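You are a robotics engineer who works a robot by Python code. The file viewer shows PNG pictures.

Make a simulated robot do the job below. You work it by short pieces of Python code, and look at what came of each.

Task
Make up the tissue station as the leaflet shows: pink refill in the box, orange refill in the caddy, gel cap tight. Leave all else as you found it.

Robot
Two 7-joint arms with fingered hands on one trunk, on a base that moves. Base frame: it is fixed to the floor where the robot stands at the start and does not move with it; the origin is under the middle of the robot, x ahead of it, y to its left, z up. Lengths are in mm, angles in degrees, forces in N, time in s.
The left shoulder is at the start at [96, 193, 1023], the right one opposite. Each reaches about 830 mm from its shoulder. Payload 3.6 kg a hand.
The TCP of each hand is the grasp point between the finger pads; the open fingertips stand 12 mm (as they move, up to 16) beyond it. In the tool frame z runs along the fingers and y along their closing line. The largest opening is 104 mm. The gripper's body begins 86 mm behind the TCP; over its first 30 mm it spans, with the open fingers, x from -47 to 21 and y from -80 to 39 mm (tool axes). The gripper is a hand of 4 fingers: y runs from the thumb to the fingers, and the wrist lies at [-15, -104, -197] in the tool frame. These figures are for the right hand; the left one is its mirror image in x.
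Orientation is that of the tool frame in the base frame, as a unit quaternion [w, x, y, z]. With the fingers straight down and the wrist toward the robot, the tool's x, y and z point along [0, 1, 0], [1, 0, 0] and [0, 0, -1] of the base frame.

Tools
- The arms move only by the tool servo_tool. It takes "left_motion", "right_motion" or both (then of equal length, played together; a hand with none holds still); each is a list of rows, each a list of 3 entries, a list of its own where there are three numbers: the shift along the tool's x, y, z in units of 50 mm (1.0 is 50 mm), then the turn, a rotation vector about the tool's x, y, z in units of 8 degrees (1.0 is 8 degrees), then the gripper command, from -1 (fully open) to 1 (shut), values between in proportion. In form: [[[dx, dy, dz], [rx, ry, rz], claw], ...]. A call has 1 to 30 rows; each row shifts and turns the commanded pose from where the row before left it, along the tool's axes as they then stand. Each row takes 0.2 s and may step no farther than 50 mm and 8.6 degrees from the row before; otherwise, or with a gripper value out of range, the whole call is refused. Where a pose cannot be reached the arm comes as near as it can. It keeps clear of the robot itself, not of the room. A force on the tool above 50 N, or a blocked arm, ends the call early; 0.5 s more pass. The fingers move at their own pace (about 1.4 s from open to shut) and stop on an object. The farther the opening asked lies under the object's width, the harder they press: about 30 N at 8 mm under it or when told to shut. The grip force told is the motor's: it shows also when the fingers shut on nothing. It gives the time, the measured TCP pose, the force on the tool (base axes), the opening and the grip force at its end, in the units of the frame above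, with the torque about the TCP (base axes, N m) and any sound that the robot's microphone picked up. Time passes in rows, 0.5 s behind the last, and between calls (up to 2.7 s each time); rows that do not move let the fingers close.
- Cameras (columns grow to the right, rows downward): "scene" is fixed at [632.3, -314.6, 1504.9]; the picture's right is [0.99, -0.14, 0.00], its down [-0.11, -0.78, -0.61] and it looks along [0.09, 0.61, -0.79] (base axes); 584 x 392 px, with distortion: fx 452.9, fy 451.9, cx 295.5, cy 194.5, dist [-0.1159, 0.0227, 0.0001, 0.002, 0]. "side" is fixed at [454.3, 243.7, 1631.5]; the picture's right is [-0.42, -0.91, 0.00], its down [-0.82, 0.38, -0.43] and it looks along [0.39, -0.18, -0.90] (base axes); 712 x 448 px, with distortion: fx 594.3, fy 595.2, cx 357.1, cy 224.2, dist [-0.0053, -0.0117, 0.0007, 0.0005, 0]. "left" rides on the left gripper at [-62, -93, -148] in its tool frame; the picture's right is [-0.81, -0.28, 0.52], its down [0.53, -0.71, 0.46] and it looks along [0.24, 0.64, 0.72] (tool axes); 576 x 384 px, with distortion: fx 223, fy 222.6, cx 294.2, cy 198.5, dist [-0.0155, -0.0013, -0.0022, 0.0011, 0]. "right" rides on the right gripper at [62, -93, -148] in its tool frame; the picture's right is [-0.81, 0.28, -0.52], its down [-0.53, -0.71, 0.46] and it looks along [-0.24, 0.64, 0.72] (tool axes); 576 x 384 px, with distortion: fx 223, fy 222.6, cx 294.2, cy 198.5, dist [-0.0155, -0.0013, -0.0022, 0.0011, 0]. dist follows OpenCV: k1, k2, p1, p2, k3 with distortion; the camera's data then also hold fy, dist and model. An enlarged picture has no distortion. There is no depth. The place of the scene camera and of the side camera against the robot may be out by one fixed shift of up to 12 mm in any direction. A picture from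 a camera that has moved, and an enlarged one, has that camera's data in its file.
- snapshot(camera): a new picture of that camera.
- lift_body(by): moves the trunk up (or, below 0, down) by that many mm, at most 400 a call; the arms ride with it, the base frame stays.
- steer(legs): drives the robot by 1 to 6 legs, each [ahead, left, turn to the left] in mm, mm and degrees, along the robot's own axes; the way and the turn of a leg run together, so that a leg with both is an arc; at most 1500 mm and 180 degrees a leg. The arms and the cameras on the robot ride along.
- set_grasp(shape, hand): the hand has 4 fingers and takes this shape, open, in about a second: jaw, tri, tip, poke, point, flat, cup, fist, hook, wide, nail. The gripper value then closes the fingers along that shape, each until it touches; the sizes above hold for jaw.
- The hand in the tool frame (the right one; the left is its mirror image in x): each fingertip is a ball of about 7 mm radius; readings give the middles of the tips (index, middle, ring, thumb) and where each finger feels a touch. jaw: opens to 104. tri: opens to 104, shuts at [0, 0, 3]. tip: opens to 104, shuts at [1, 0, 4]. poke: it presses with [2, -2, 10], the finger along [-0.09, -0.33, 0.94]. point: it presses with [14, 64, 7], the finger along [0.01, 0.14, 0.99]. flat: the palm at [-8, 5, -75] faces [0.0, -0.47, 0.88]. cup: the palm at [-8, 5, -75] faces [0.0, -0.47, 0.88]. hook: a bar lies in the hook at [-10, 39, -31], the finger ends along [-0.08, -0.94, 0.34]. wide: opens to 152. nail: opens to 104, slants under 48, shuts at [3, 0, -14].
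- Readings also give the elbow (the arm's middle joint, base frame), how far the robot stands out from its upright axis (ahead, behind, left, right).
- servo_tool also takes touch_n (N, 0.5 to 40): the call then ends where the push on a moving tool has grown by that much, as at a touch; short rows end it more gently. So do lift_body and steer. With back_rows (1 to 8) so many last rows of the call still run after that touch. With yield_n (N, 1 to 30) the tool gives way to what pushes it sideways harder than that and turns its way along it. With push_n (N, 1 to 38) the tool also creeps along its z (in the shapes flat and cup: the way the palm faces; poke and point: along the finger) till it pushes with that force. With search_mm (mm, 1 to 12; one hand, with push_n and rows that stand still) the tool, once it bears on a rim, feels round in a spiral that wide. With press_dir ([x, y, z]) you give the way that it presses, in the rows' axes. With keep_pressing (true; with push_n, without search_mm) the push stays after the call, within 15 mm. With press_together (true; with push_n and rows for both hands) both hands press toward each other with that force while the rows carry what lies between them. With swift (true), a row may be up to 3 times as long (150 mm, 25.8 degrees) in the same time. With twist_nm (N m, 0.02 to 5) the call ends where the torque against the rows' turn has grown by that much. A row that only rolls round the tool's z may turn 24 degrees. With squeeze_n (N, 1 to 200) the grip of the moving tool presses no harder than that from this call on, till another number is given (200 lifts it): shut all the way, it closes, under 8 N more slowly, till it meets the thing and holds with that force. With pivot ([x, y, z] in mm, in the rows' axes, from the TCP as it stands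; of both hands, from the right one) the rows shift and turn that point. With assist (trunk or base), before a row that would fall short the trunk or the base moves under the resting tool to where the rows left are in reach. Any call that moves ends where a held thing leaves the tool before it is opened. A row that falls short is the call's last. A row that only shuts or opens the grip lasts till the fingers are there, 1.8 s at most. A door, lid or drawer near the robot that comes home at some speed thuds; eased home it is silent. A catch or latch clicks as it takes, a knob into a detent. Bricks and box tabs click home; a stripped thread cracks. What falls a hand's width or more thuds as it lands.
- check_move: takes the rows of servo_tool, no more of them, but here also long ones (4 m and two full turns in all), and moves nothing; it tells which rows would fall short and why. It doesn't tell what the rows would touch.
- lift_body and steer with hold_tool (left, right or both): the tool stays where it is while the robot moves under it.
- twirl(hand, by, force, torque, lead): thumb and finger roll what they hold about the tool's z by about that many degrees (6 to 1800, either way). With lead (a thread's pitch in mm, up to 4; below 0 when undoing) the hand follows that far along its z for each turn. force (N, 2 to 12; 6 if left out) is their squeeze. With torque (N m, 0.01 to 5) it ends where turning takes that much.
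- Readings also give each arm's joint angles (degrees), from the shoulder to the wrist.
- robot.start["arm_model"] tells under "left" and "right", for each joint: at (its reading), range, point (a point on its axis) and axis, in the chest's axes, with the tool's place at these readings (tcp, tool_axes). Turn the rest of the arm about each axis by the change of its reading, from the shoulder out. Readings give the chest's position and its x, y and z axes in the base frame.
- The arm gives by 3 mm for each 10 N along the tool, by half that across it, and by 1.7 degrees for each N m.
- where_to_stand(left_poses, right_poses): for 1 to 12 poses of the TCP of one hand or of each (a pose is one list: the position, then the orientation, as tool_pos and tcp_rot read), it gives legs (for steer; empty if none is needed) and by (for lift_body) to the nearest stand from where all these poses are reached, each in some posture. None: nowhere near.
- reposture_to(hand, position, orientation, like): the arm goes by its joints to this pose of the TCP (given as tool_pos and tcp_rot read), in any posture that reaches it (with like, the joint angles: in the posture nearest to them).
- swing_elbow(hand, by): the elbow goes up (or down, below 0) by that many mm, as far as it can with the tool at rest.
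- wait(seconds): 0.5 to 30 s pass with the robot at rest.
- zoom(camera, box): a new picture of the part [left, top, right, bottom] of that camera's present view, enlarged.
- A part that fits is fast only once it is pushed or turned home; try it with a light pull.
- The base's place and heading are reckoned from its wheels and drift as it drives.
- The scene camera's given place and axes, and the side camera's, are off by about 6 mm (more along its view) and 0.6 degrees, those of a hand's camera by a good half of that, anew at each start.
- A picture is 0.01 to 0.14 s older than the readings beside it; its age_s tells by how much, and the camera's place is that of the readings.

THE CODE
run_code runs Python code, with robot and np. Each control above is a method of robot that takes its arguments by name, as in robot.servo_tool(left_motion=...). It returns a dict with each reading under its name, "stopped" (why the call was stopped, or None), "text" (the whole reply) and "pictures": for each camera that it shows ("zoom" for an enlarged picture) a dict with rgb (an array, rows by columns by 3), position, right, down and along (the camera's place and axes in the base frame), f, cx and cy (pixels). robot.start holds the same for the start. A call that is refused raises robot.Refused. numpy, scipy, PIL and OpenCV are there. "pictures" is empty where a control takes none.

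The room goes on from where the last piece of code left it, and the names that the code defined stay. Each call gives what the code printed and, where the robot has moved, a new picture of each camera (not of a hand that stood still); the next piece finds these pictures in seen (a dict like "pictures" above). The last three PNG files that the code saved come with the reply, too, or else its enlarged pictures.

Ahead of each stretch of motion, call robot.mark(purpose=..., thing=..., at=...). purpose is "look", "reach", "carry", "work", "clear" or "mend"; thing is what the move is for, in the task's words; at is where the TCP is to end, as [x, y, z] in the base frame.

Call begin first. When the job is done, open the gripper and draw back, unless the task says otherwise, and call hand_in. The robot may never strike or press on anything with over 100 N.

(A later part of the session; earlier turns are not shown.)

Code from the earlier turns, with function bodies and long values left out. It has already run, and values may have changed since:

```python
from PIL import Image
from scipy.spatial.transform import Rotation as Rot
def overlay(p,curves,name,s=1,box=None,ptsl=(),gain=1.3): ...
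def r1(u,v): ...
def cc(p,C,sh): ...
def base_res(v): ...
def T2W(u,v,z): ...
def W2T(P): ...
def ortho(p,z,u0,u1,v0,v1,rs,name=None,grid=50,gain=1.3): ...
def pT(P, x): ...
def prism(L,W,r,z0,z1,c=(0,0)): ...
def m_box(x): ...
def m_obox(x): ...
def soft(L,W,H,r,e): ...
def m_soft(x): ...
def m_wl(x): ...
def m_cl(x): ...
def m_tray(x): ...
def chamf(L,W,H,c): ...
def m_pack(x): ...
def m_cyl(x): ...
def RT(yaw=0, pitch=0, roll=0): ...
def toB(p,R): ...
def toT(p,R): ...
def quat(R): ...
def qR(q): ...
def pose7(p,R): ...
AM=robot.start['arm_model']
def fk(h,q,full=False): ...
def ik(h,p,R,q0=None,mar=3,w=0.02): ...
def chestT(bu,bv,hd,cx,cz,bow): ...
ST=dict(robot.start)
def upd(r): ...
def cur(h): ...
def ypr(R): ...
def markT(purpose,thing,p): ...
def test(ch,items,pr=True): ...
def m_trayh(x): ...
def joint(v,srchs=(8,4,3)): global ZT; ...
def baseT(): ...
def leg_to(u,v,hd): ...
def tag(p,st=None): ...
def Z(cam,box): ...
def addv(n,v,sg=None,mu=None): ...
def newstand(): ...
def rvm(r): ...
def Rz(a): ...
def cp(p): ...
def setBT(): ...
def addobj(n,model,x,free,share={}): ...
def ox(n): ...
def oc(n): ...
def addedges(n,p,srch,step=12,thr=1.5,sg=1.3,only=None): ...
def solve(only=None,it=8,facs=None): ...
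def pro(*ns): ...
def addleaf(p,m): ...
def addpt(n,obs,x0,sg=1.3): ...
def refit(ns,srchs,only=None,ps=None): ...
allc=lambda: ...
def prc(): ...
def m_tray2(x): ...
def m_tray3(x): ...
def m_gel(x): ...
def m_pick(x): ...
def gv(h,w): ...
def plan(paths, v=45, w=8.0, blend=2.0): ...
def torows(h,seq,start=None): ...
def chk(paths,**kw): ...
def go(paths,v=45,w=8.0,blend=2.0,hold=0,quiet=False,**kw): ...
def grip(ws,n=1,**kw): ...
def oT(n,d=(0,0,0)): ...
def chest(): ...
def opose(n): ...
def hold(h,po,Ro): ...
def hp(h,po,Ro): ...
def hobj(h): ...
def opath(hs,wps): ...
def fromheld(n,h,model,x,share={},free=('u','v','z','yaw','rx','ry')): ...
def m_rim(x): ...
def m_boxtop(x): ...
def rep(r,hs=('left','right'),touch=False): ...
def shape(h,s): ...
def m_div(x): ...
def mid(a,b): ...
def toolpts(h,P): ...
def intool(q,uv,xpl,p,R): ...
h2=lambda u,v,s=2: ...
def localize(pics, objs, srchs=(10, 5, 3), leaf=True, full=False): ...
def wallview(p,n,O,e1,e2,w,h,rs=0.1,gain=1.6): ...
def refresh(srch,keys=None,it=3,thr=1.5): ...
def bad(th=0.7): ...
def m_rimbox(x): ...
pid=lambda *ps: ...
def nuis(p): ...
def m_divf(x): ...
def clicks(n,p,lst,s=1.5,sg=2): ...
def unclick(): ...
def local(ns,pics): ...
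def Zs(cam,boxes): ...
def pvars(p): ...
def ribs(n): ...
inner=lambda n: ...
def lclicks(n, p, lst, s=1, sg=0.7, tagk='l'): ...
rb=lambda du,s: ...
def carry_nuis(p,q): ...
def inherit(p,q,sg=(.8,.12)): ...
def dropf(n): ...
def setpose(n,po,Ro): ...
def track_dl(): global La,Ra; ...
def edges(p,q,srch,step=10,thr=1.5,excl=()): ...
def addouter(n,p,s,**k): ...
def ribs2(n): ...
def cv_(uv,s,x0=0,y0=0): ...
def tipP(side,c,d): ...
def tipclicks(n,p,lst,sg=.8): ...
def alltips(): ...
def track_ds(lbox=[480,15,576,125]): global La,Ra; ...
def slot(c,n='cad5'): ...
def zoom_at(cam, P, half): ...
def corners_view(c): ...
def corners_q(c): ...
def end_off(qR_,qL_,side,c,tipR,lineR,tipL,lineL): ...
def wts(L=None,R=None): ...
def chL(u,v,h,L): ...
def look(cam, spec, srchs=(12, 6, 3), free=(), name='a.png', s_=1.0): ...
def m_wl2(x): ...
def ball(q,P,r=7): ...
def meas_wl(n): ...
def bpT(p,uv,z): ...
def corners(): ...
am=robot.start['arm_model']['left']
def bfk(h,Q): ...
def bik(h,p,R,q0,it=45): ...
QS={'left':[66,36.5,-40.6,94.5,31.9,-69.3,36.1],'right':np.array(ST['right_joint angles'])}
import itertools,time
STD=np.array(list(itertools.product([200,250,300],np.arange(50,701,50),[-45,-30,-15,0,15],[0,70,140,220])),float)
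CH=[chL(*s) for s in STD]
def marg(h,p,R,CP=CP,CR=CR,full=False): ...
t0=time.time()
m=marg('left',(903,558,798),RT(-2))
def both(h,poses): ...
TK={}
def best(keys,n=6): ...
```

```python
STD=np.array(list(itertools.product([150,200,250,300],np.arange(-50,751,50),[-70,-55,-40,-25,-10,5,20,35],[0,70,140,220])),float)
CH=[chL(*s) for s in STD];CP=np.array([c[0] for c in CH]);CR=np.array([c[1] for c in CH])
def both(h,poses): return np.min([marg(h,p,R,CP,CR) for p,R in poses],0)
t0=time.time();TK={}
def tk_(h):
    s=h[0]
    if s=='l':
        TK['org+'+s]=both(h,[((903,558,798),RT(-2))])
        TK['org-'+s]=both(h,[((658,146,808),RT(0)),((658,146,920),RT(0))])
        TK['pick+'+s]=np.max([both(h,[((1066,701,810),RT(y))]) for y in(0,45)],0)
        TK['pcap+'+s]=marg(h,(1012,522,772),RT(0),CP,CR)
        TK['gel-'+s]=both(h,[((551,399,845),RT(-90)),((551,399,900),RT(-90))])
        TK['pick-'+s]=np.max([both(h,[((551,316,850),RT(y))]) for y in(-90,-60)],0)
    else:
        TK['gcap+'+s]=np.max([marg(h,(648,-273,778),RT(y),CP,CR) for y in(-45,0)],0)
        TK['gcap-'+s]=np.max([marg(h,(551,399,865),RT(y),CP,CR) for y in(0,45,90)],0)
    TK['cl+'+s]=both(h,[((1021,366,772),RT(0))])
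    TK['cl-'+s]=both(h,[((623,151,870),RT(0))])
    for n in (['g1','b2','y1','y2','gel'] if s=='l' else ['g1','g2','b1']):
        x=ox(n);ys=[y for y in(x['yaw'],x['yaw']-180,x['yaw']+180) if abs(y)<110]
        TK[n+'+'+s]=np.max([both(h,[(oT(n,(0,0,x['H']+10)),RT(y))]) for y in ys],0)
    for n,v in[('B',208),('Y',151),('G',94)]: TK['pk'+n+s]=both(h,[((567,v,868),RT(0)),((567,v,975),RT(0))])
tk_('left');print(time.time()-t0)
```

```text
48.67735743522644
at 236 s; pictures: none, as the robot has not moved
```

```python
tk_('right')
for ks in [['org+l','org-l','cl+l','cl-l','g1+l','b2+l','y1+l','y2+l','pkBl','pkYl','pkGl','gel+l'],
 ['org+l','org-l','cl+l','cl-l','b1+r','g2+r','pkBr','pkGr','gcap+r'],
 ['org+l','org-l','cl+l','cl-l','g1+l','pkGl'],
 ['cl+r','cl-r','g1+r','b1+r','g2+r','pkBr','pkGr','gcap+r'],
 ['b1+r','g2+r','g1+r','pkBr','pkGr','gcap+r'],
 ['b2+l','y1+l','y2+l','pkBl','pkYl','gel+l','gel-l','pick+l','pick-l','pcap+l','gcap-r']]:
    print(ks);best(ks,4)
```

```text
['org+l', 'org-l', 'cl+l', 'cl-l', 'g1+l', 'b2+l', 'y1+l', 'y2+l', 'pkBl', 'pkYl', 'pkGl', 'gel+l']
[200, 450, -55, 70] 7.7 also ['pick+l', 'pcap+l', 'gcap-r', 'cl-r', 'pkBr', 'pkYr', 'pkGr']
[150, 450, -55, 70] 6.8 also ['pcap+l', 'gcap-r', 'cl-r', 'pkBr', 'pkYr', 'pkGr']
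[200, 500, -55, 70] 6.4 also ['pick+l', 'pcap+l', 'gcap-r', 'cl-r', 'pkBr', 'pkYr', 'pkGr']
[200, 550, -55, 0] 5.4 also ['pick+l', 'pcap+l', 'gcap-r', 'cl-r', 'pkBr', 'pkYr', 'pkGr']
['org+l', 'org-l', 'cl+l', 'cl-l', 'b1+r', 'g2+r', 'pkBr', 'pkGr', 'gcap+r']
[250, 150, -25, 220] -3.9 also ['gel-l', 'pick-l', 'g1+l', 'gel+l', 'cl-r']
[200, 150, -10, 70] -16.9 also ['gel-l', 'pick-l', 'g1+l', 'gel+l', 'gcap-r', 'cl-r']
[200, 150, -10, 0] -19.0 also ['gel-l', 'pick-l', 'g1+l', 'gel+l']
[250, 200, -25, 140] -22.9 also ['pcap+l', 'g1+l', 'y1+l', 'y2+l', 'gel+l', 'cl-r']
['org+l', 'org-l', 'cl+l', 'cl-l', 'g1+l', 'pkGl']
[150, 350, -40, 70] 14.2 also ['pcap+l', 'y1+l', 'y2+l', 'gel+l', 'pkBl', 'pkYl', 'gcap-r', 'cl-r', 'pkBr', 'pkYr', 'pkGr']
[150, 450, -55, 70] 12.4 also ['pcap+l', 'b2+l', 'y1+l', 'y2+l', 'gel+l', 'pkYl', 'gcap-r', 'cl-r', 'pkBr', 'pkYr', 'pkGr']
[150, 300, -40, 70] 12.4 also ['pcap+l', 'gel-l', 'y1+l', 'y2+l', 'gel+l', 'pkYl', 'gcap+r', 'cl-r', 'pkBr', 'pkYr', 'pkGr']
[200, 450, -55, 70] 12.2 also ['pick+l', 'pcap+l', 'b2+l', 'y1+l', 'y2+l', 'gel+l', 'pkBl', 'pkYl', 'gcap-r', 'cl-r', 'pkBr', 'pkYr', 'pkGr']
['cl+r', 'cl-r', 'g1+r', 'b1+r', 'g2+r', 'pkBr', 'pkGr', 'gcap+r']
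[300, 0, 35, 0] -82.5 also ['gel-l', 'pick-l', 'gcap-r']
[150, 450, 35, 0] -92.1 also ['gel-l']
[300, 50, 20, 140] -98.3 also ['org-l', 'gel-l', 'pick-l', 'gcap-r']
[300, 750, 35, 220] -99.0 also ['gcap-r']
['b1+r', 'g2+r', 'g1+r', 'pkBr', 'pkGr', 'gcap+r']
[300, 0, 20, 140] -14.6 also ['org-l', 'gel-l', 'pick-l', 'gcap-r', 'cl-r']
[300, -50, 35, 220] -14.8 also ['org-l', 'gel-l', 'pick-l', 'cl-l', 'gcap-r', 'cl-r', 'pkYr']
[250, 0, 20, 70] -33.6 also ['org-l', 'gel-l', 'pick-l', 'cl-l', 'gcap-r', 'cl-r']
[300, -50, 35, 140] -35.5 also ['org-l', 'gel-l', 'pick-l', 'cl-l', 'gcap-r', 'cl-r']
['b2+l', 'y1+l', 'y2+l', 'pkBl', 'pkYl', 'gel+l', 'gel-l', 'pick+l', 'pick-l', 'pcap+l', 'gcap-r']
[250, 700, -55, 70] 9.0 also ['org+l', 'org-l', 'cl+l', 'cl-l', 'cl-r', 'pkBr', 'pkYr', 'pkGr']
[200, 600, -40, 70] 8.8 also ['org+l', 'org-l', 'cl-l', 'cl-r', 'pkBr', 'pkYr', 'pkGr']
[200, 700, -55, 0] 8.1 also ['org+l', 'org-l', 'cl-l', 'cl-r', 'pkBr', 'pkYr', 'pkGr']
[200, 700, -55, 70] 7.4 also ['org+l', 'cl-l', 'cl-r', 'pkBr', 'pkYr', 'pkGr']
at 236 s; pictures: none, as the robot has not moved
```

```python
def best(keys,n=6,mask=None):
    m=np.min([TK[k] for k in keys],0)
    if mask is not None: m=np.where(mask,m,-999)
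    for i in np.argsort(-m)[:n]: print(STD[i].astype(int).tolist(),round(m[i],1),{k:int(TK[k][i]) for k in keys})
best(['org+l','org-l','cl+l','cl-l'],6,STD[:,1]<=250);print()
best(['cl-l','b1+r','g2+r','pkBr','pkGr','gcap+r','g1+l','pkGl'],6);print()
best(['b1+r','g2+r','pkBr','pkGr','gcap+r'],6);print()
best(['cl+l'],6,(STD[:,1]<=200)&(abs(STD[:,2])<=10));print()
best(['b2+l','y1+l','y2+l','pkBl','pkYl'],6);print()
best(['gel+l','gel-l','pick+l','pick-l','pcap+l','gcap-r'],6)
for p,R in [((903,558,798),RT(-2)),((658,146,808),RT(0))]:
    c=chL(186,157,-.5,130);m,Q,P=marg('left',p,R,c[0][None],c[1][None],True);print(m,Q.round())
```

```text
[200, 250, -25, 70] 12.1 {'org+l': 66, 'org-l': 14, 'cl+l': 33, 'cl-l': 12}
[300, 250, -25, 220] 8.9 {'org+l': 59, 'org-l': 8, 'cl+l': 45, 'cl-l': 14}
[250, 200, -10, 70] 8.7 {'org+l': 55, 'org-l': 10, 'cl+l': 38, 'cl-l': 8}
[250, 250, -10, 70] 8.5 {'org+l': 51, 'org-l': 8, 'cl+l': 37, 'cl-l': 11}
[300, 250, -10, 220] 8.4 {'org+l': 66, 'org-l': 8, 'cl+l': 21, 'cl-l': 13}
[300, 200, -10, 220] 8.4 {'org+l': 60, 'org-l': 8, 'cl+l': 23, 'cl-l': 16}

[200, 150, -10, 70] -5.4 {'cl-l': 8, 'b1+r': 18, 'g2+r': 41, 'pkBr': -4, 'pkGr': -4, 'gcap+r': 38, 'g1+l': 19, 'pkGl': -5}
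[200, 200, -10, 140] -17.4 {'cl-l': 15, 'b1+r': 24, 'g2+r': 20, 'pkBr': 6, 'pkGr': -12, 'gcap+r': 55, 'g1+l': -17, 'pkGl': 5}
[250, 150, -10, 220] -19.9 {'cl-l': 9, 'b1+r': 23, 'g2+r': 41, 'pkBr': 7, 'pkGr': -19, 'gcap+r': 51, 'g1+l': 21, 'pkGl': 8}
[200, 150, -10, 0] -20.2 {'cl-l': 6, 'b1+r': 14, 'g2+r': 42, 'pkBr': -17, 'pkGr': -19, 'gcap+r': 33, 'g1+l': 27, 'pkGl': -20}
[200, 50, 5, 0] -20.5 {'cl-l': 8, 'b1+r': 18, 'g2+r': 33, 'pkBr': -11, 'pkGr': -20, 'gcap+r': 13, 'g1+l': -20, 'pkGl': -19}
[250, 200, -25, 140] -22.9 {'cl-l': -22, 'b1+r': 24, 'g2+r': 18, 'pkBr': -4, 'pkGr': -5, 'gcap+r': 56, 'g1+l': 50, 'pkGl': -3}

[150, 50, 5, 220] 21.0 {'b1+r': 23, 'g2+r': 24, 'pkBr': 21, 'pkGr': 21, 'gcap+r': 50}
[150, -50, 20, 140] 19.4 {'b1+r': 33, 'g2+r': 45, 'pkBr': 21, 'pkGr': 19, 'gcap+r': 24}
[150, 50, 5, 140] 18.1 {'b1+r': 18, 'g2+r': 41, 'pkBr': 21, 'pkGr': 18, 'gcap+r': 37}
[150, -50, 20, 220] 18.0 {'b1+r': 28, 'g2+r': 50, 'pkBr': 20, 'pkGr': 18, 'gcap+r': 36}
[150, 0, 20, 220] 16.9 {'b1+r': 19, 'g2+r': 49, 'pkBr': 19, 'pkGr': 16, 'gcap+r': 39}
[150, 0, 20, 140] 16.4 {'b1+r': 28, 'g2+r': 49, 'pkBr': 21, 'pkGr': 16, 'gcap+r': 26}

[300, 100, -10, 70] 52.4 {'cl+l': 52}
[300, 50, -10, 70] 50.1 {'cl+l': 50}
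[300, 150, -10, 70] 49.5 {'cl+l': 49}
[300, 0, -10, 0] 49.1 {'cl+l': 49}
[300, 200, -10, 140] 47.1 {'cl+l': 47}
[300, 200, -10, 70] 46.8 {'cl+l': 46}

[200, 550, -40, 70] 15.6 {'b2+l': 22, 'y1+l': 19, 'y2+l': 18, 'pkBl': 15, 'pkYl': 16}
[200, 600, -40, 70] 11.7 {'b2+l': 27, 'y1+l': 17, 'y2+l': 26, 'pkBl': 16, 'pkYl': 11}
[200, 550, -70, 220] 11.1 {'b2+l': 22, 'y1+l': 46, 'y2+l': 15, 'pkBl': 11, 'pkYl': 11}
[200, 450, -55, 220] 10.8 {'b2+l': 27, 'y1+l': 33, 'y2+l': 27, 'pkBl': 11, 'pkYl': 10}
[200, 400, -40, 220] 10.7 {'b2+l': 12, 'y1+l': 37, 'y2+l': 39, 'pkBl': 12, 'pkYl': 10}
[200, 600, -40, 0] 10.7 {'b2+l': 20, 'y1+l': 13, 'y2+l': 25, 'pkBl': 10, 'pkYl': 11}

[250, 750, -70, 220] 19.9 {'gel+l': 21, 'gel-l': 19, 'pick+l': 40, 'pick-l': 41, 'pcap+l': 33, 'gcap-r': 33}
[300, 750, -70, 220] 16.6 {'gel+l': 16, 'gel-l': 16, 'pick+l': 56, 'pick-l': 38, 'pcap+l': 52, 'gcap-r': 42}
[250, 700, -55, 220] 15.2 {'gel+l': 15, 'gel-l': 21, 'pick+l': 35, 'pick-l': 42, 'pcap+l': 28, 'gcap-r': 45}
[200, 700, -55, 140] 14.9 {'gel+l': 14, 'gel-l': 18, 'pick+l': 26, 'pick-l': 37, 'pcap+l': 26, 'gcap-r': 41}
[250, 600, -40, 220] 14.4 {'gel+l': 16, 'gel-l': 14, 'pick+l': 22, 'pick-l': 34, 'pcap+l': 27, 'gcap-r': 46}
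[250, 700, -25, 70] 13.2 {'gel+l': 13, 'gel-l': 23, 'pick+l': 32, 'pick-l': 22, 'pcap+l': 13, 'gcap-r': 35}
[0.70410753] [[ 97.  27. -37.  16.  60. -47. -26.]]
[17.43653873] [[ 74.  21. -69. 114.  15. -98.  72.]]
at 236 s; pictures: none, as the robot has not moved
```

```python
STD=np.array(list(itertools.product([150,175,200,225,250],np.arange(100,301,25),[-30,-22,-15,-8,0],[40,100,160,220,275])),float)
CH=[chL(*s) for s in STD];CP=np.array([c[0] for c in CH]);CR=np.array([c[1] for c in CH]);TK={}
tk_('left');tk_('right')
def best2(keys,n=6):
    M={k:TK[k].reshape(-1,5) for k in keys};m=np.min([M[k].max(1) for k in keys],0)
    for i in np.argsort(-m)[:n]:
        print(STD[i*5,:3].astype(int).tolist(),round(m[i],1))
        if i in np.argsort(-m)[:2]:
            for k in TK: print('    ',k,TK[k].reshape(-1,5)[i].astype(int))
best2(['org+l','org-l','cl+l','cl-l','b1+r','g2+r','pkBr','pkGr','gcap+r','g1+l','pkGl'])
```

```text
[200, 200, -15] 15.6
     org+l [ 53  52  42  25 -14]
     org-l [14 11 13 13 15]
     pick+l [-99 -99 -99 -99 -99]
     pcap+l [ -3 -46 -99 -99 -99]
     gel-l [10 12 16 21 28]
     pick-l [-17   7  13  22  31]
     cl+l [ 21  -5 -99 -99 -99]
     cl-l [10 13 10  9 20]
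     g1+l [ 30  21  -3 -99 -99]
     b2+l [-99 -99 -99 -99 -99]
     y1+l [ -3 -12 -99 -99 -99]
     y2+l [ 34  30  21  -3 -76]
     gel+l [35 41 47 36 19]
     pkBl [-94 -72 -67 -40   6]
     pkYl [-19   0   6   9   4]
     pkGl [ -9   2   7  15 -11]
     gcap+r [47 53 62 60 56]
     gcap-r [10 11 11 11 11]
     cl+r [-99 -99 -99 -99 -99]
     cl-r [15 23 28 31 36]
     g1+r [-99 -99 -99 -99 -99]
     g2+r [ 25  15 -10 -29 -99]
     b1+r [ 19  23  27  14 -26]
     pkBr [-11   0   9  18  24]
     pkYr [-10   1  11  16  21]
     pkGr [-7  4  8 11 16]
[200, 175, -15] 15.0
     org+l [ 54  47  37  17 -38]
     org-l [14 12 14 14 16]
     pick+l [-99 -99 -99 -99 -99]
     pcap+l [-11 -75 -99 -99 -99]
     gel-l [13 15 18 24 31]
     pick-l [-4  9 15 23 32]
     cl+l [ 20  -7 -81 -99 -99]
     cl-l [ 6  9 11 11 21]
     g1+l [ 32  24   5 -45 -99]
     b2+l [-99 -99 -99 -99 -99]
     y1+l [-10 -22 -49 -99 -99]
     y2+l [ 22  16  -3 -40 -90]
     gel+l [37 43 42 30  4]
     pkBl [-99 -99 -96 -68 -20]
     pkYl [-53 -31 -33  -3   6]
     pkGl [-10   1   9  15 -30]
     gcap+r [42 49 57 63 59]
     gcap-r [5 6 7 6 7]
     cl+r [-99 -99 -99 -99 -99]
     cl-r [14 25 27 29 35]
     g1+r [-99 -99 -99 -99 -99]
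     g2+r [ 31  23  -2 -57 -99]
     b1+r [ 18  21  25  20 -12]
     pkBr [-10   0   9  18  23]
     pkYr [-11   0  10  19  23]
     pkGr [-9  2 10 13 18]
[200, 225, -15] 14.6
[225, 175, -15] 12.3
[225, 200, -15] 11.9
[225, 150, -8] 11.5
at 236 s; pictures: none, as the robot has not moved
```

```python
for s in [(225,175,-15),(225,200,-15)]:
    i=np.where((STD[:,:3]==s).all(1))[0];print(s)
    for k in ['org+l','org-l','cl+l','cl-l','g1+l','pkGl','pkYl','y2+l','y1+l','b1+r','g2+r','pkBr','pkGr','gcap+r']: print('   ',k,TK[k][i].astype(int))
c=chL(215,190,-15,150)
for h,p,R in [('left',(567,106,961),RT(0)),('left',(567,106,868),RT(0)),('right',(567,221,961),RT(0)),('right',(567,82,961),RT(0)),('right',(567,82,868),RT(0)),('left',(658,146,920),RT(0)),('left',(623,151,870),RT(0))]:
    m,Q,P=marg(h,p,R,c[0][None],c[1][None],True);print(h,p,m.round(),Q.round(),(c[0]+c[1]@P[0,3]).round())
print(ST['trunk travel left (down, up)'],ST['stands out'])
```

```text
(225, 175, -15)
    org+l [56 56 47 33  4]
    org-l [ 9  9 11 12 13]
    cl+l [ 37  23 -10 -99 -99]
    cl-l [-21   6   7   8  19]
    g1+l [ 42  39  30   9 -26]
    pkGl [-15  -3   6  12   8]
    pkYl [-75 -55 -52 -28 -53]
    y2+l [ 34  30  21  -3 -56]
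    y1+l [ 20   9 -13 -55 -99]
    b1+r [17 20 23 28 18]
    g2+r [ 44  38  27   1 -55]
    pkBr [-15  -5   4  12  19]
    pkGr [-26  -5   6   8  13]
    gcap+r [38 44 52 63 61]
(225, 200, -15)
    org+l [54 60 51 38 17]
    org-l [ 9  7 10 11 12]
    cl+l [ 37  24  -8 -54 -99]
    cl-l [ 7  9  6  8 18]
    g1+l [ 42  37  27   0 -90]
    pkGl [-14  -5   6  14   7]
    pkYl [-39 -20 -18   6   9]
    y2+l [43 40 33 21 -5]
    y1+l [ 27  19  -3 -26 -99]
    b1+r [18 21 25 31 11]
    g2+r [ 39  33  21  -8 -99]
    pkBr [-16  -5   4  13  19]
    pkGr [-45 -22 -18   6  11]
    gcap+r [42 48 57 62 62]
left (567, 106, 961) [9.] [[ 138.   15. -107.  138.   70.  -96.  138.]] [ 630.  333. 1262.]
left (567, 106, 868) [7.] [[  23.  -16.  -40.  134.  -46. -106.   25.]] [300. 259. 869.]
right (567, 221, 961) [6.] [[ 133.   -0. -100.  128.   61.  -89.  116.]] [ 535.  -63. 1235.]
right (567, 82, 961) [-6.] [[126.  31. -98. 143.  53. -88. 100.]] [ 468. -220. 1197.]
right (567, 82, 868) [9.] [[ 103.   32. -100.  140.   30.  -91.   94.]] [ 455. -222. 1084.]
left (658, 146, 920) [17.] [[ 122.   34. -103.  132.   50.  -95.  115.]] [ 638.  433. 1172.]
left (623, 151, 870) [12.] [[ 106.   33. -100.  135.   37. -103.  116.]] [ 631.  431. 1098.]
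[-378.0, 159.0] [538.0, 265.0, 498.0, 556.0]
at 236 s; pictures: none, as the robot has not moved
```

```python
c=chL(220,235,-24,130)
for h,p,R in [('left',(760,440,930),RT(-2)),('left',(902,548,803),RT(-2)),('left',(1021,366,772),RT(0)),('left',(654,140,862),RT(0)),('left',(654,140,920),RT(0)),('left',(623,151,862),RT(0)),('left',(976,189,856),RT(-39)),('right',*cur('right'))]:
    m,Q,P=marg(h,p,R,c[0][None],c[1][None],True);print(h,np.round(p),m.round(),Q.round(),(c[0]+c[1]@P[0,3]).round())
p0,R0_=cur('left')
markT('reach','orange refill',(902,548,803))
r=go({'left':[(p0+[0,0,25],R0_,None,20),((780,450,925),RT(-2),108,45)]},blend=1.5)
lg=leg_to(220,235,-24);print(lg)
r=robot.steer(legs=[lg],hold_tool='both');rep(r);newstand();setBT();print(baseT())
```

```text
left [760 440 930] [18.] [[ 73. 103. -54. 131.  56. -58.  67.]] [ 472.  672. 1194.]
left [902 548 803] [67.] [[ 40.  76. -21.  82.  62. -43.  27.]] [ 526.  639. 1068.]
left [1021  366  772] [29.] [[ 82.  36. -35.  44.  35. -52.  23.]] [ 637.  448. 1003.]
left [654 140 862] [14.] [[ 115.   34. -104.  131.   45. -101.  122.]] [ 677.  409. 1114.]
left [654 140 920] [16.] [[ 131.   33. -107.  133.   58.  -97.  125.]] [ 676.  405. 1190.]
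left [623 151 862] [12.] [[ 118.   32. -109.  137.   47. -102.  130.]] [ 679.  397. 1127.]
left [976 189 856] [41.] [[ 90.  32. -43.  56.  55. -61.  -4.]] [ 656.  412. 1029.]
right [639. -59. 981.] [34.] [[110.  52. -72. 115.  81. -65.  13.]] [ 309. -267. 1120.]
t 238.2 stopped: None
  left [781.2 451.7 921.6] ypr [-1.7 -0.6  0. ] F [-0.4  0.4 -0.5] M [-0.    0.02 -0.01] w 107.0 g 0.2 q [75, 49, -29, 98, 48, -82, 25]
[16.4, 83.7, -23.5]
t 244.5 stopped: None
  left [780.2 452.7 922.3] ypr [-1.5 -0.4  0.2] F [ 0.1 -0.   0.8] M [ 0.    0.05 -0.01] w 107.0 g 0.1 q [41, 110, -30, 126, 57, -46, 72]
  right [639.9 -56.8 979.9] ypr [25.2  0.   0.3] F [-0.2 -0.1 -0.4] M [ 0.01 -0.03  0.  ] w 98.4 g 0.0 q [112, 52, -74, 114, 81, -65, 14]
(np.float64(220.41759448341887), np.float64(236.599237848493), np.float64(-23.797117283155973))
at 245 s; pictures: scene, left, side
```

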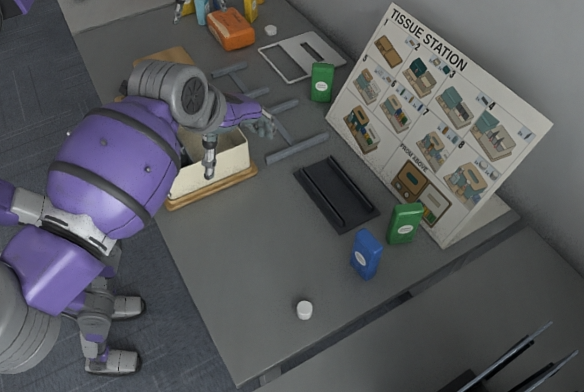

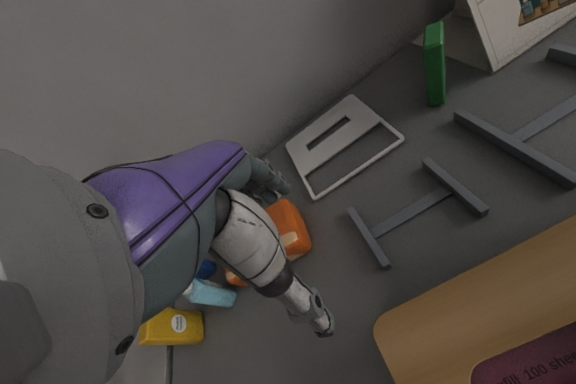

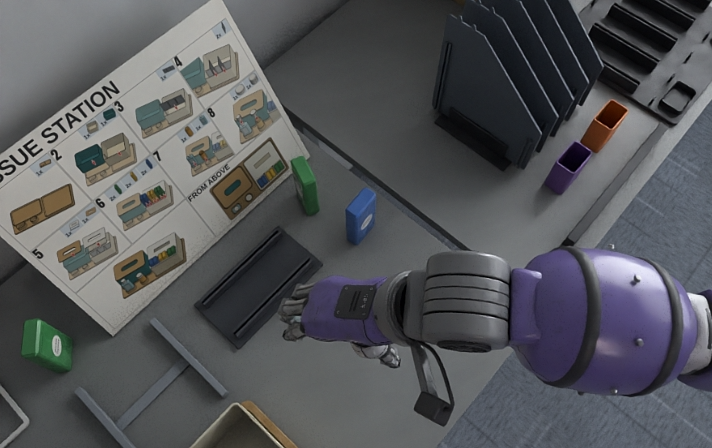

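```python
pR1=zoom_at('right',oT('cad5',(0,0,70)),150);pR2=zoom_at('right',(1000,-50,880),110);pR2['pid']=pR1['pid']
pL1=zoom_at('left',oT('cl',(0,-70,0)),110);pL2=zoom_at('left',oT('gel',(0,-40,40)),110);pL2['pid']=pL1['pid']
localize([pR1,pR2,pL1,pL2],[['cad5'],['g1'],['cl','g1'],['y2','gel']],srchs=(14,7,3));setBT()
print(baseT(),nuis(pR1).round(1),nuis(pL1).round(1),cur('left')[0])
al=sum([oc(n) for n in['cad5','g1','cl','y2','gel','org','y1','b2','pick','pcap']],[])
Image.fromarray(np.vstack([np.hstack([overlay(cp(p),al,None,1.3) for p in ps]) for ps in[(pR1,pR2),(pL1,pL2)]])).save('a.png')
```

```text
leaf 18
stand [0.9  2.46 0.  ] [('leaf', 'r', 36, 1.0), ('cad5', 'r', 90, 0.92), ('g1', 'r', 20, 0.95), ('cl', 'l', 135, 0.99), ('g1', 'l', 29, 0.83), ('y2', 'l', 21, 0.67), ('gel', 'l', 31, 0.84)]
(np.float64(222.4291002290213), np.float64(238.82864685363938), np.float64(-24.099289713203625)) [-1.3 -1.  -0.4] [1.4 1.  0.1] [783.32994756 451.92705008 922.3       ]
at 245 s; pictures: a.png
```

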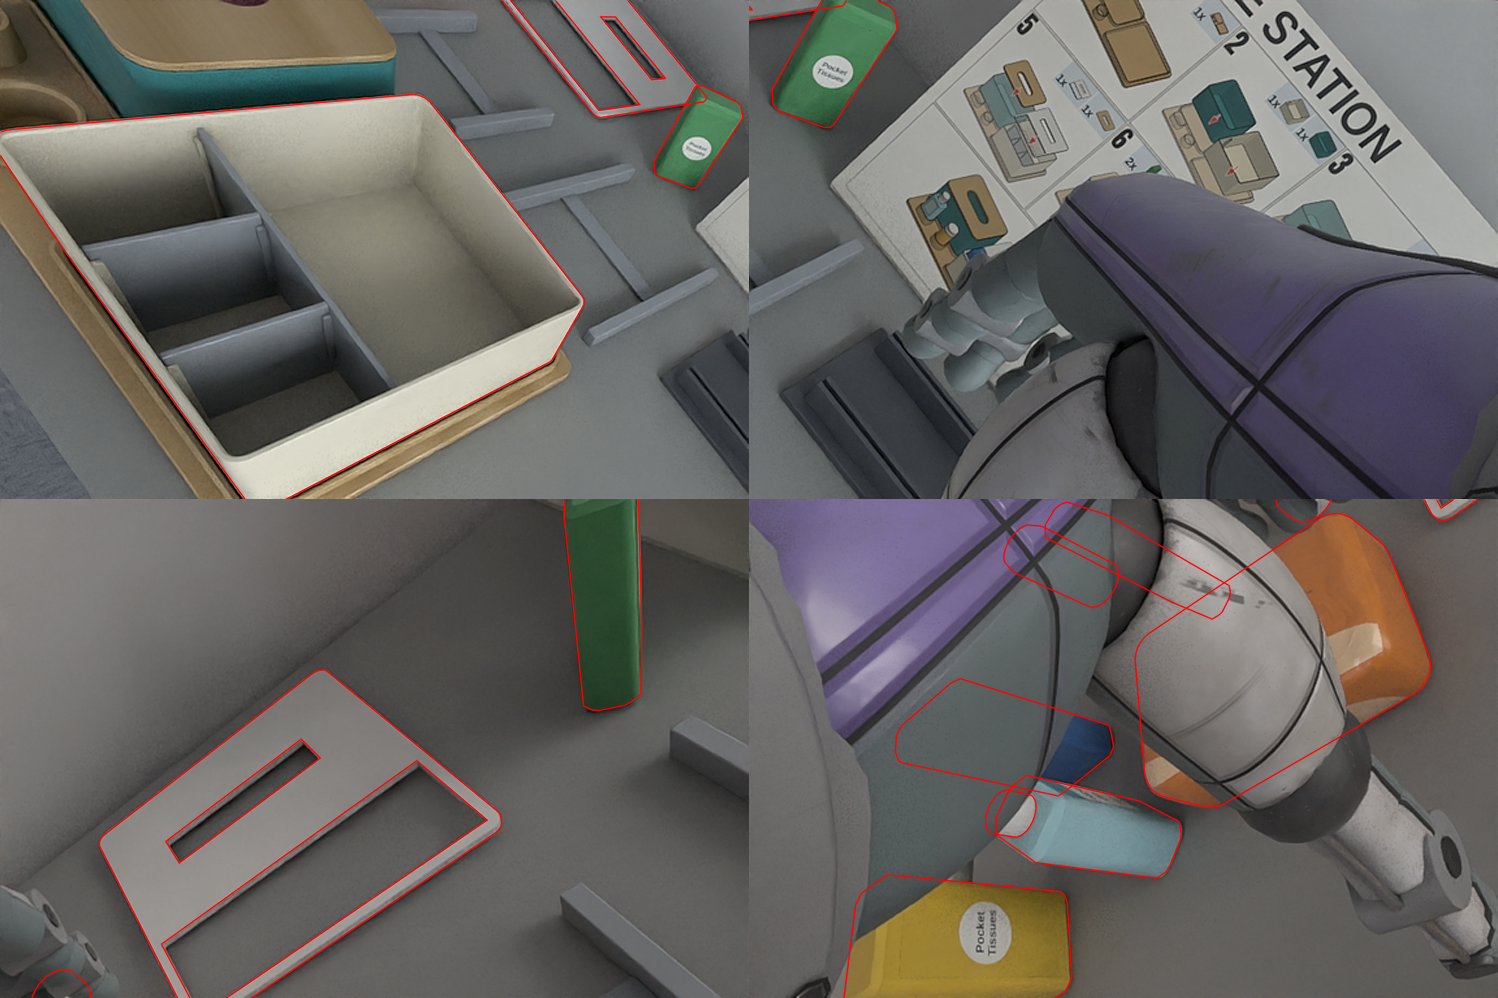

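```python
markT('reach','orange refill',(901,546,803))
r=go({'left':[((880,530,880),RT(-2),110,45),((899,545,836),RT(-2),110,25)]},blend=1.5)
ps=look('left',[(oT('org',(0,0,30)),130,['org']),(oT('cl',(0,-30,0)),120,['cl'])],srchs=(6,3),s_=1.3)
pR=zoom_at('right',oT('org',(30,0,50)),50);inherit(pR,pR1);pS=zoom_at('scene',oT('org',(30,0,50)),60)
al=sum([oc(n) for n in['org','y1','gel','pcap']],[])
Image.fromarray(np.hstack([overlay(cp(p),al,None,1.3) for p in (pR,pS)])).save('b.png');print(ST['left_fingertips'])
```

```text
t 246.3 stopped: None
  left [897.8 546.  836.5] ypr [-2.  -0.  -0.2] F [ 0.  0. -1.] M [0.03 0.02 0.03] w 109.4 g 0.1 q [36, 80, -16, 86, 63, -46, 30]
nuis [ 2.9 -1.  -0.8] [-0.17  0.03 -0.01] [('org', 72, 0.68), ('cl', 202, 1.0)]
Traceback (most recent call last):
  File "code120", line 6, in <module>
    Image.fromarray(np.hstack([overlay(cp(p),al,None,1.3) for p in (pR,pS)])).save('b.png');print(ST['left_fingertips'])
                    ~~~~~~~~~^^^^^^^^^^^^^^^^^^^^^^^^^^^^^^^^^^^^^^^^^^^^^^^
ValueError: all the input array dimensions except for the concatenation axis must match exactly, but along dimension 0, the array at index 0 has size 499 and the array at index 1 has size 508
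at 246 s; pictures: scene, left, side, a.png
```

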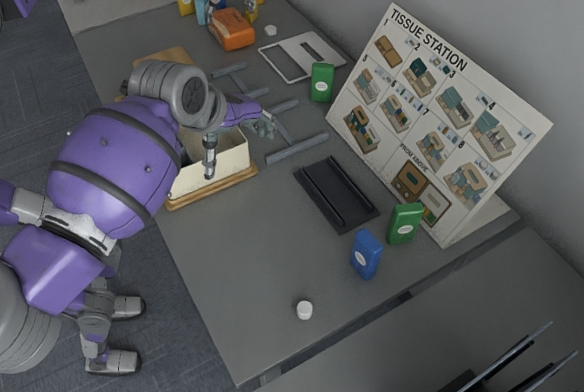

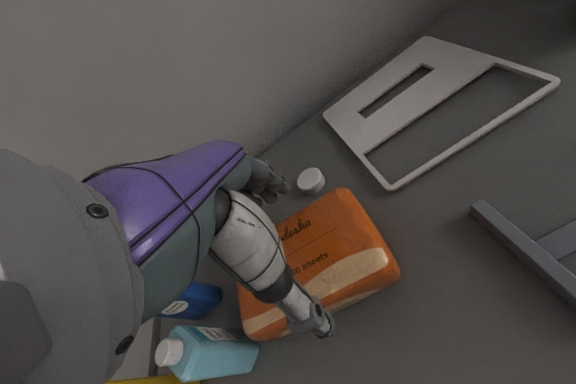

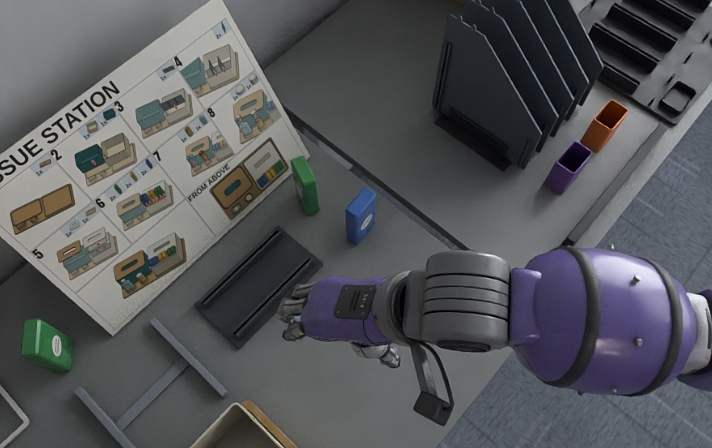

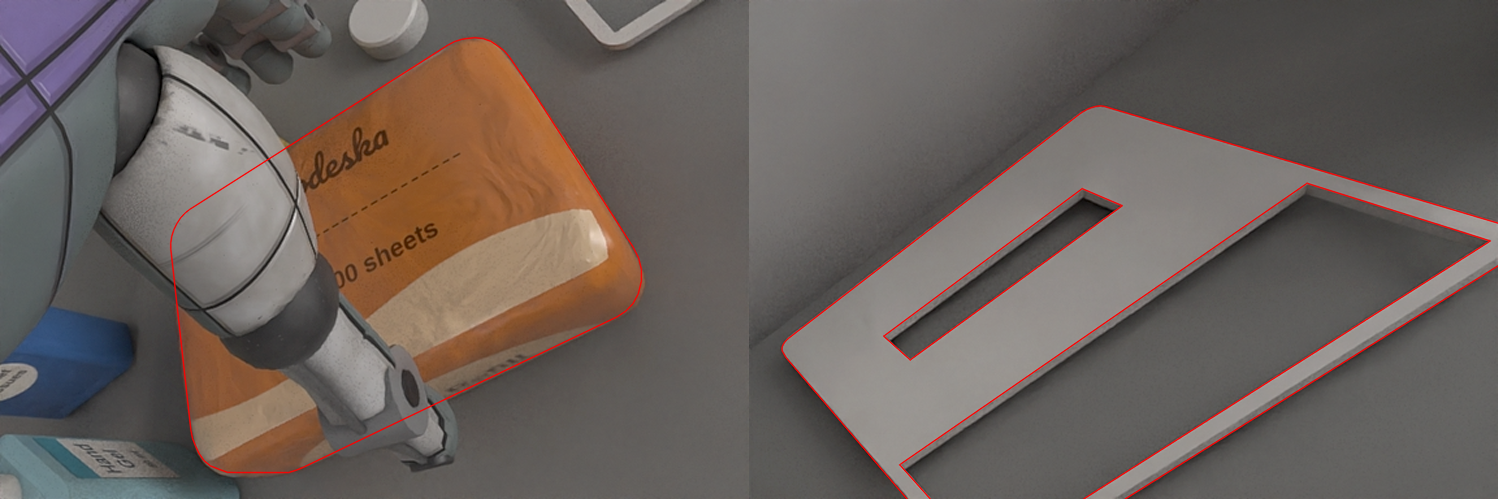

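```python
def hs(ims):
    H=max(a.shape[0] for a in ims);return np.hstack([np.pad(a,((0,H-a.shape[0]),(0,0),(0,0))) for a in ims])
Image.fromarray(hs([overlay(cp(p),al,None,1.3) for p in (pR,pS)])).save('b.png');print(ST['left_fingertips'])
p,R=cur('left');print([(p+nuis(ps[0])+R@np.array(t)).round() for t in ST['left_fingertips']])
```

```text
[[-5.8, 60.6, 2.2], [11.4, 62.2, 2.9], [27.5, 61.9, -0.1], [0.2, -62.2, -0.4]]
[array([961., 537., 833.]), array([963., 554., 833.]), array([964., 570., 836.]), array([839., 547., 836.])]
at 246 s; pictures: b.png
```

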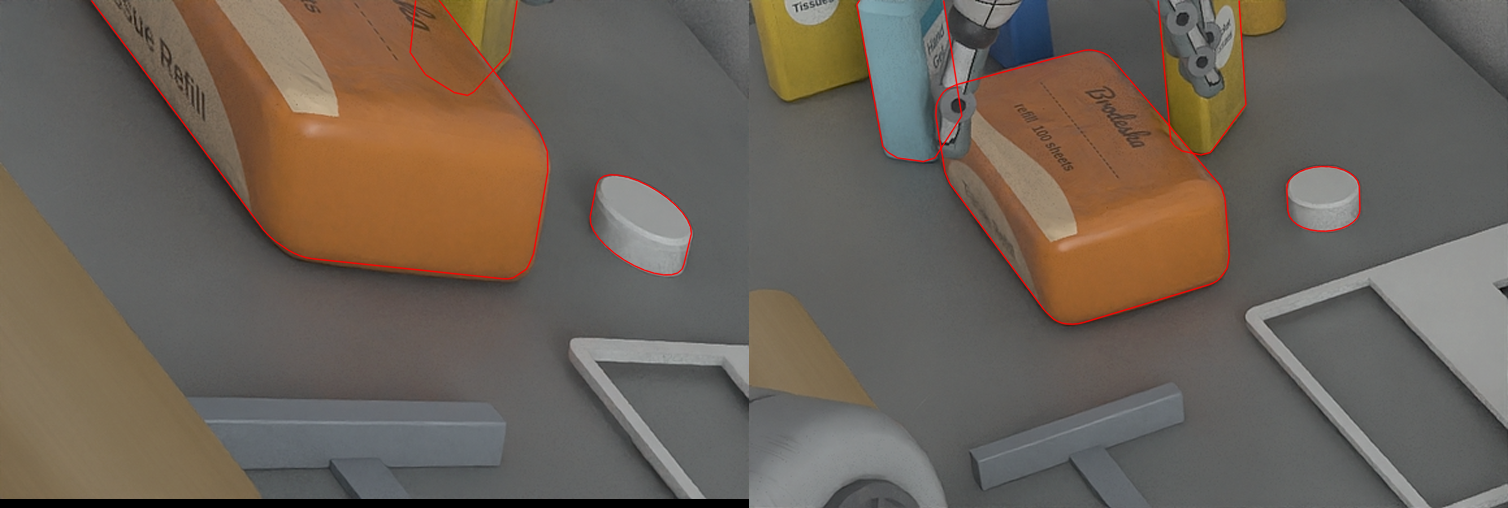

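```python
nz=nuis(ps[0]);pg=np.array([901.7,551,801.5])-nz
r=go({'left':[(pg,RT(-2),None,12)]},blend=1,touch_n=5)
if not r.get('stopped'):
    r=grip({'left':60},1,squeeze_n=18);rep(r,['left'],touch=True)
    hold('left',oT('org')-nz,Rz(-2))
    if 75<ST['left_width']<97:
        markT('carry','orange refill',(654,141,860))
        o0=oT('org')-nz
        r=go(opath(['left'],[(o0+[0,0,12],Rz(-2),None,7),(o0+[-8,-15,55],Rz(-2),None,20)]),blend=1,quiet=True);rep(r,['left'],touch=True)
```

```text
t 248.2 stopped: None
  left [900.2 551.9 800.2] ypr [-2.  -0.  -0.2] F [ 0.1 -0.  -0.3] M [ 0.   -0.02 -0.02] w 109.4 g 0.0 q [36, 76, -18, 82, 61, -43, 27]
t 249.3 stopped: None
  left [900.6 551.9 800.7] ypr [-2.  -0.  -0.2] F [0.  0.5 0.9] M [-0.01 -0.01 -0.01] w 81.1 g 18.0 q [36, 76, -18, 82, 61, -43, 27]
t 249.3 stopped: None
  left [900.6 551.9 800.7] ypr [-2.  -0.  -0.2] F [0.  0.5 0.9] M [-0.01 -0.01 -0.01] w 81.1 g 18.0 q [36, 76, -18, 82, 61, -43, 27]
t 251.0 stopped: None
  left [892.4 536.4 856.5] ypr [-1.9  0.1 -0.2] F [-0.4  0.3 -0.3] M [ 0.02 -0.01  0.03] w 81.6 g 18.4 q [35, 83, -15, 90, 64, -47, 33]
at 251 s; pictures: scene, left, side
```

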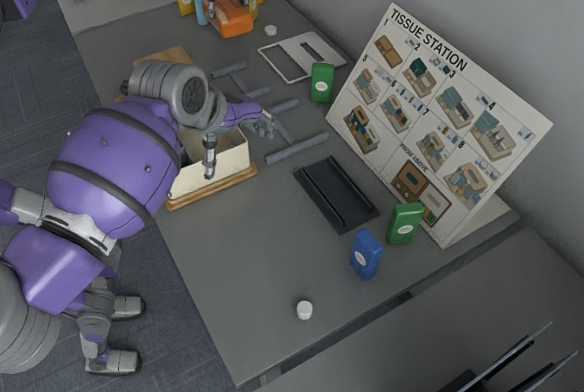

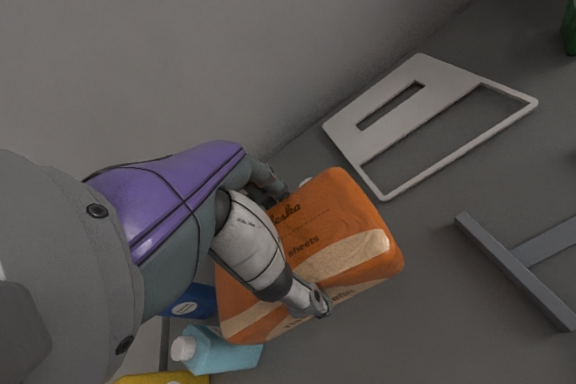

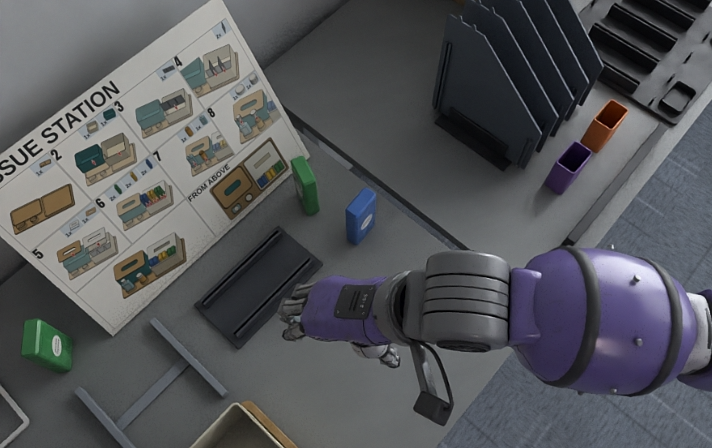

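```python
print(ST['left_touch'],ST['left_fingertips'])
wp=[((850,470,872),Rz(-1.5),None,40),((730,270,878),Rz(0),None,45),((654,150.5,866),Rz(0),None,35)]
rc=chk(opath(['left'],wp))
if 'every row is in reach' in rc['text']:
    r=go(opath(['left'],wp),blend=2,quiet=True);rep(r,['left'],touch=True)
    xo={k:ox('org')[k] for k in('L','W','H','r','e')}
    fromheld('org2','left',m_soft,xo);c=oT('org2',(0,0,25))
    pa=zoom_at('left',c+[-20,0,-30],220);pb=zoom_at('right',c+[-20,0,-20],160)
    Image.fromarray(hs([overlay(cp(p),oc('org2')+oc('cad5'),None,1.4) for p in(pa,pb)])).save('a.png')
```

```text
[None, [14.5, 41.5, 11.8], None, None] [[-5.2, 46.2, 4.7], [12.3, 47.3, 4.6], [28.6, 47.4, -0.5], [-1.8, -51.4, 2.9]]
14 rows; every row is in reach
left fingertips at the last pose, as now bent (base frame): [[593.0, 393.0, 902.0], [587.0, 409.0, 902.0], [581.0, 424.0, 906.0], [502.0, 358.0, 903.0]]
t 254.3 stopped: None
  left [653.2 140.3 904.8] ypr [-0.1 -0.3  0.1] F [-0.3 -0.1 -1.6] M [-0.01 -0.02  0.01] w 81.6 g 17.9 q [101, 34, -81, 132, 42, -115, 109]
at 254 s; pictures: scene, left, side, a.png
```

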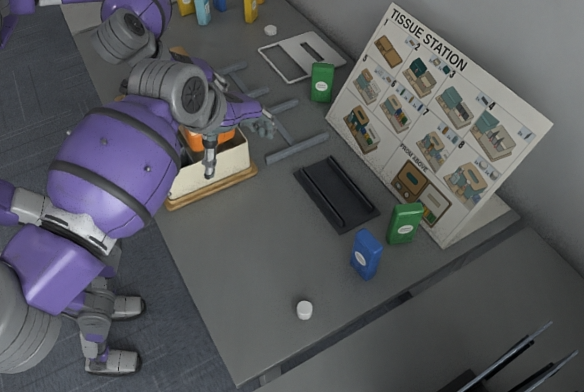

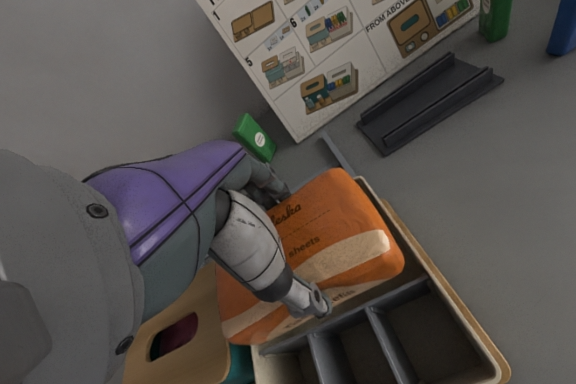

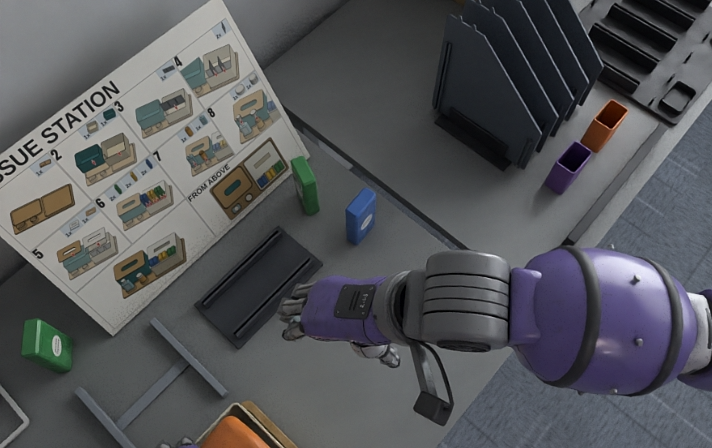

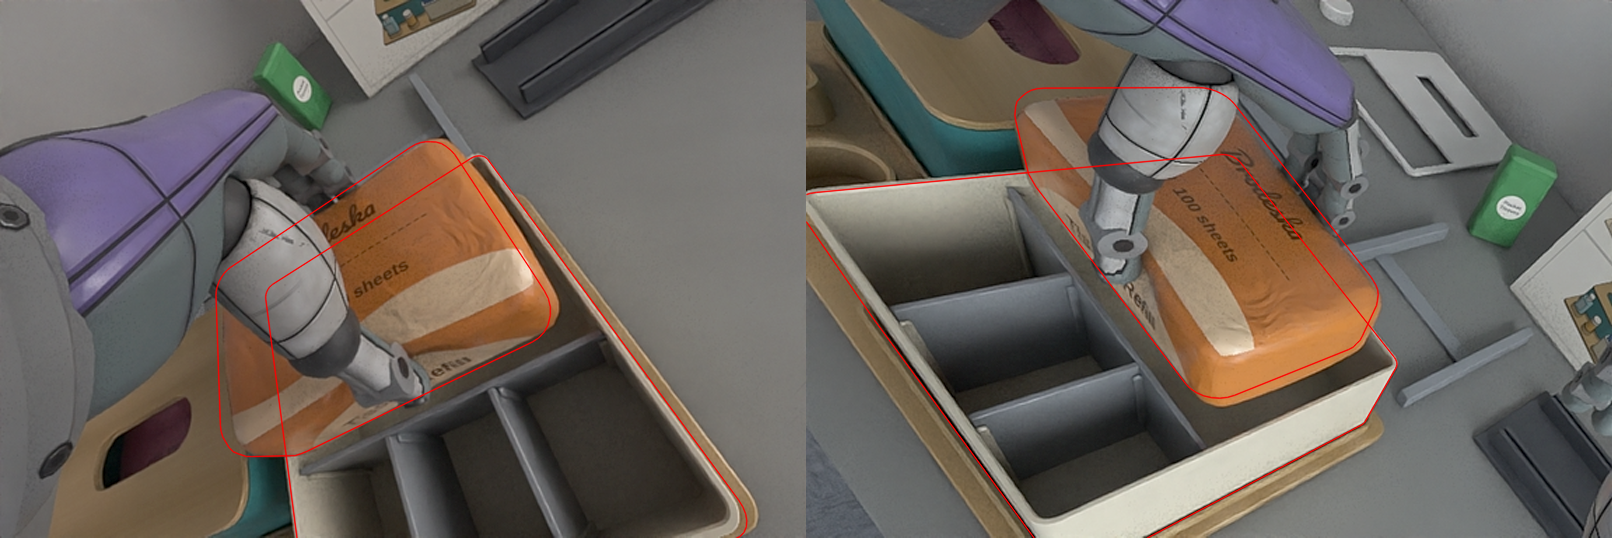

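```python
for s in (10,6,3):
    for p in(pa,pb): addedges('org2',p,s);addedges('cad5',p,min(s,6))
    solve(local(['org2'],[pa,pb]),it=4)
pro('org2');print(nuis(pa).round(1),nuis(pb).round(1))
Image.fromarray(hs([overlay(cp(p),oc('org2')+oc('cad5'),None,1.4) for p in(pa,pb)])).save('a.png')
po,Ro=opose('org2');p,R=cur('left');print(po+Ro@[0,0,27],p)
```

```text
org2 {'u': '651.8±0.4', 'v': '149.5±0.4', 'z': '859.3±0.5', 'yaw': '1.9±0.3', 'rx': '3.3±0.5', 'ry': '-3.4±0.7'} [('le', 58, 0.83), ('ri', 61, 0.64)]
[-1.6 -0.   0. ] [-0.4 -1.5 -0.1]
[650.26881563 147.89865778 886.2057264 ] [653.20728769 140.30223819 904.8       ]
at 254 s; pictures: a.png
```

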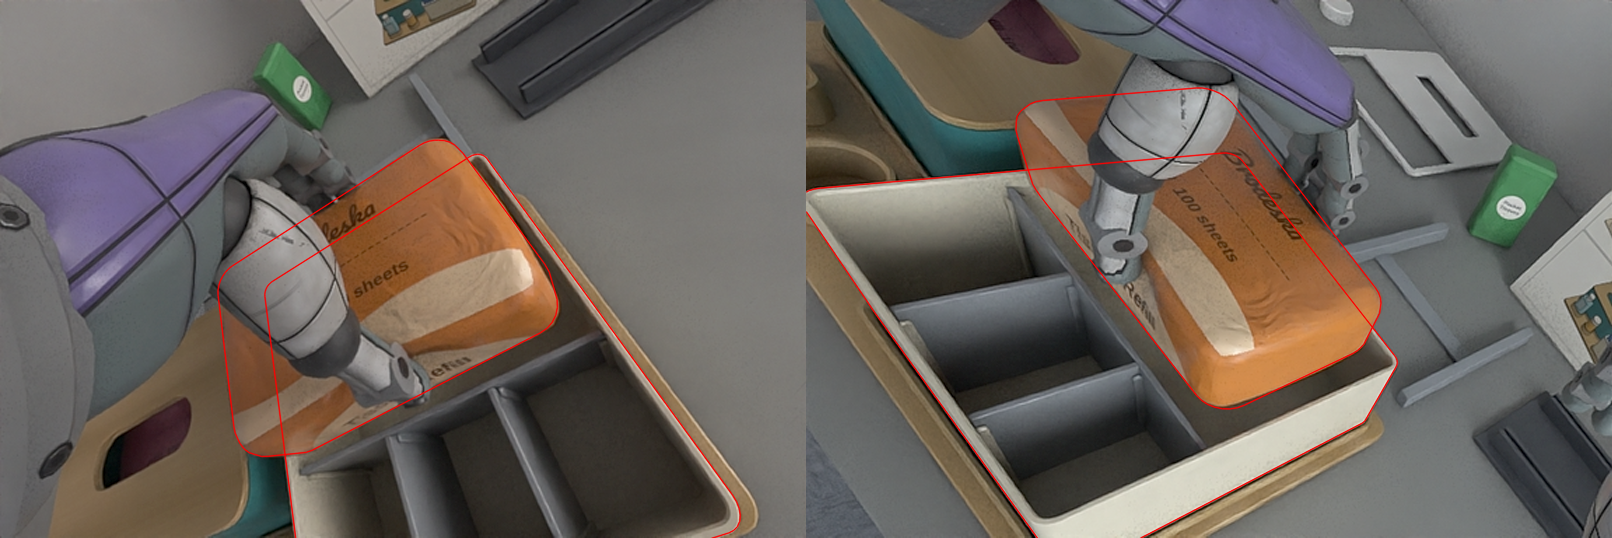

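```python
pt=np.array([657.0,143.6,862.5])
r=go({'left':[(pt+[0,0,32],RT(-1.8),None,8),(pt,RT(-1.8),None,6)]},blend=1,quiet=True,touch_n=4);rep(r,['left'],touch=True)
pa=zoom_at('left',oT('cad5',(20,0,70)),220);pb=zoom_at('right',oT('cad5',(20,0,70)),130)
Image.fromarray(hs([overlay(cp(p),[],None,1.4) for p in(pa,pb)])).save('a.png')
```

```text
t 256.5 stopped: None
  left [658.1 142.2 863. ] ypr [-1.8  0.2  0.1] F [ 0.1  0.1 -1.9] M [-0.03 -0.03  0.  ] w 81.6 g 17.6 q [103, 36, -92, 131, 38, -106, 112]
at 256 s; pictures: scene, left, side, a.png
```

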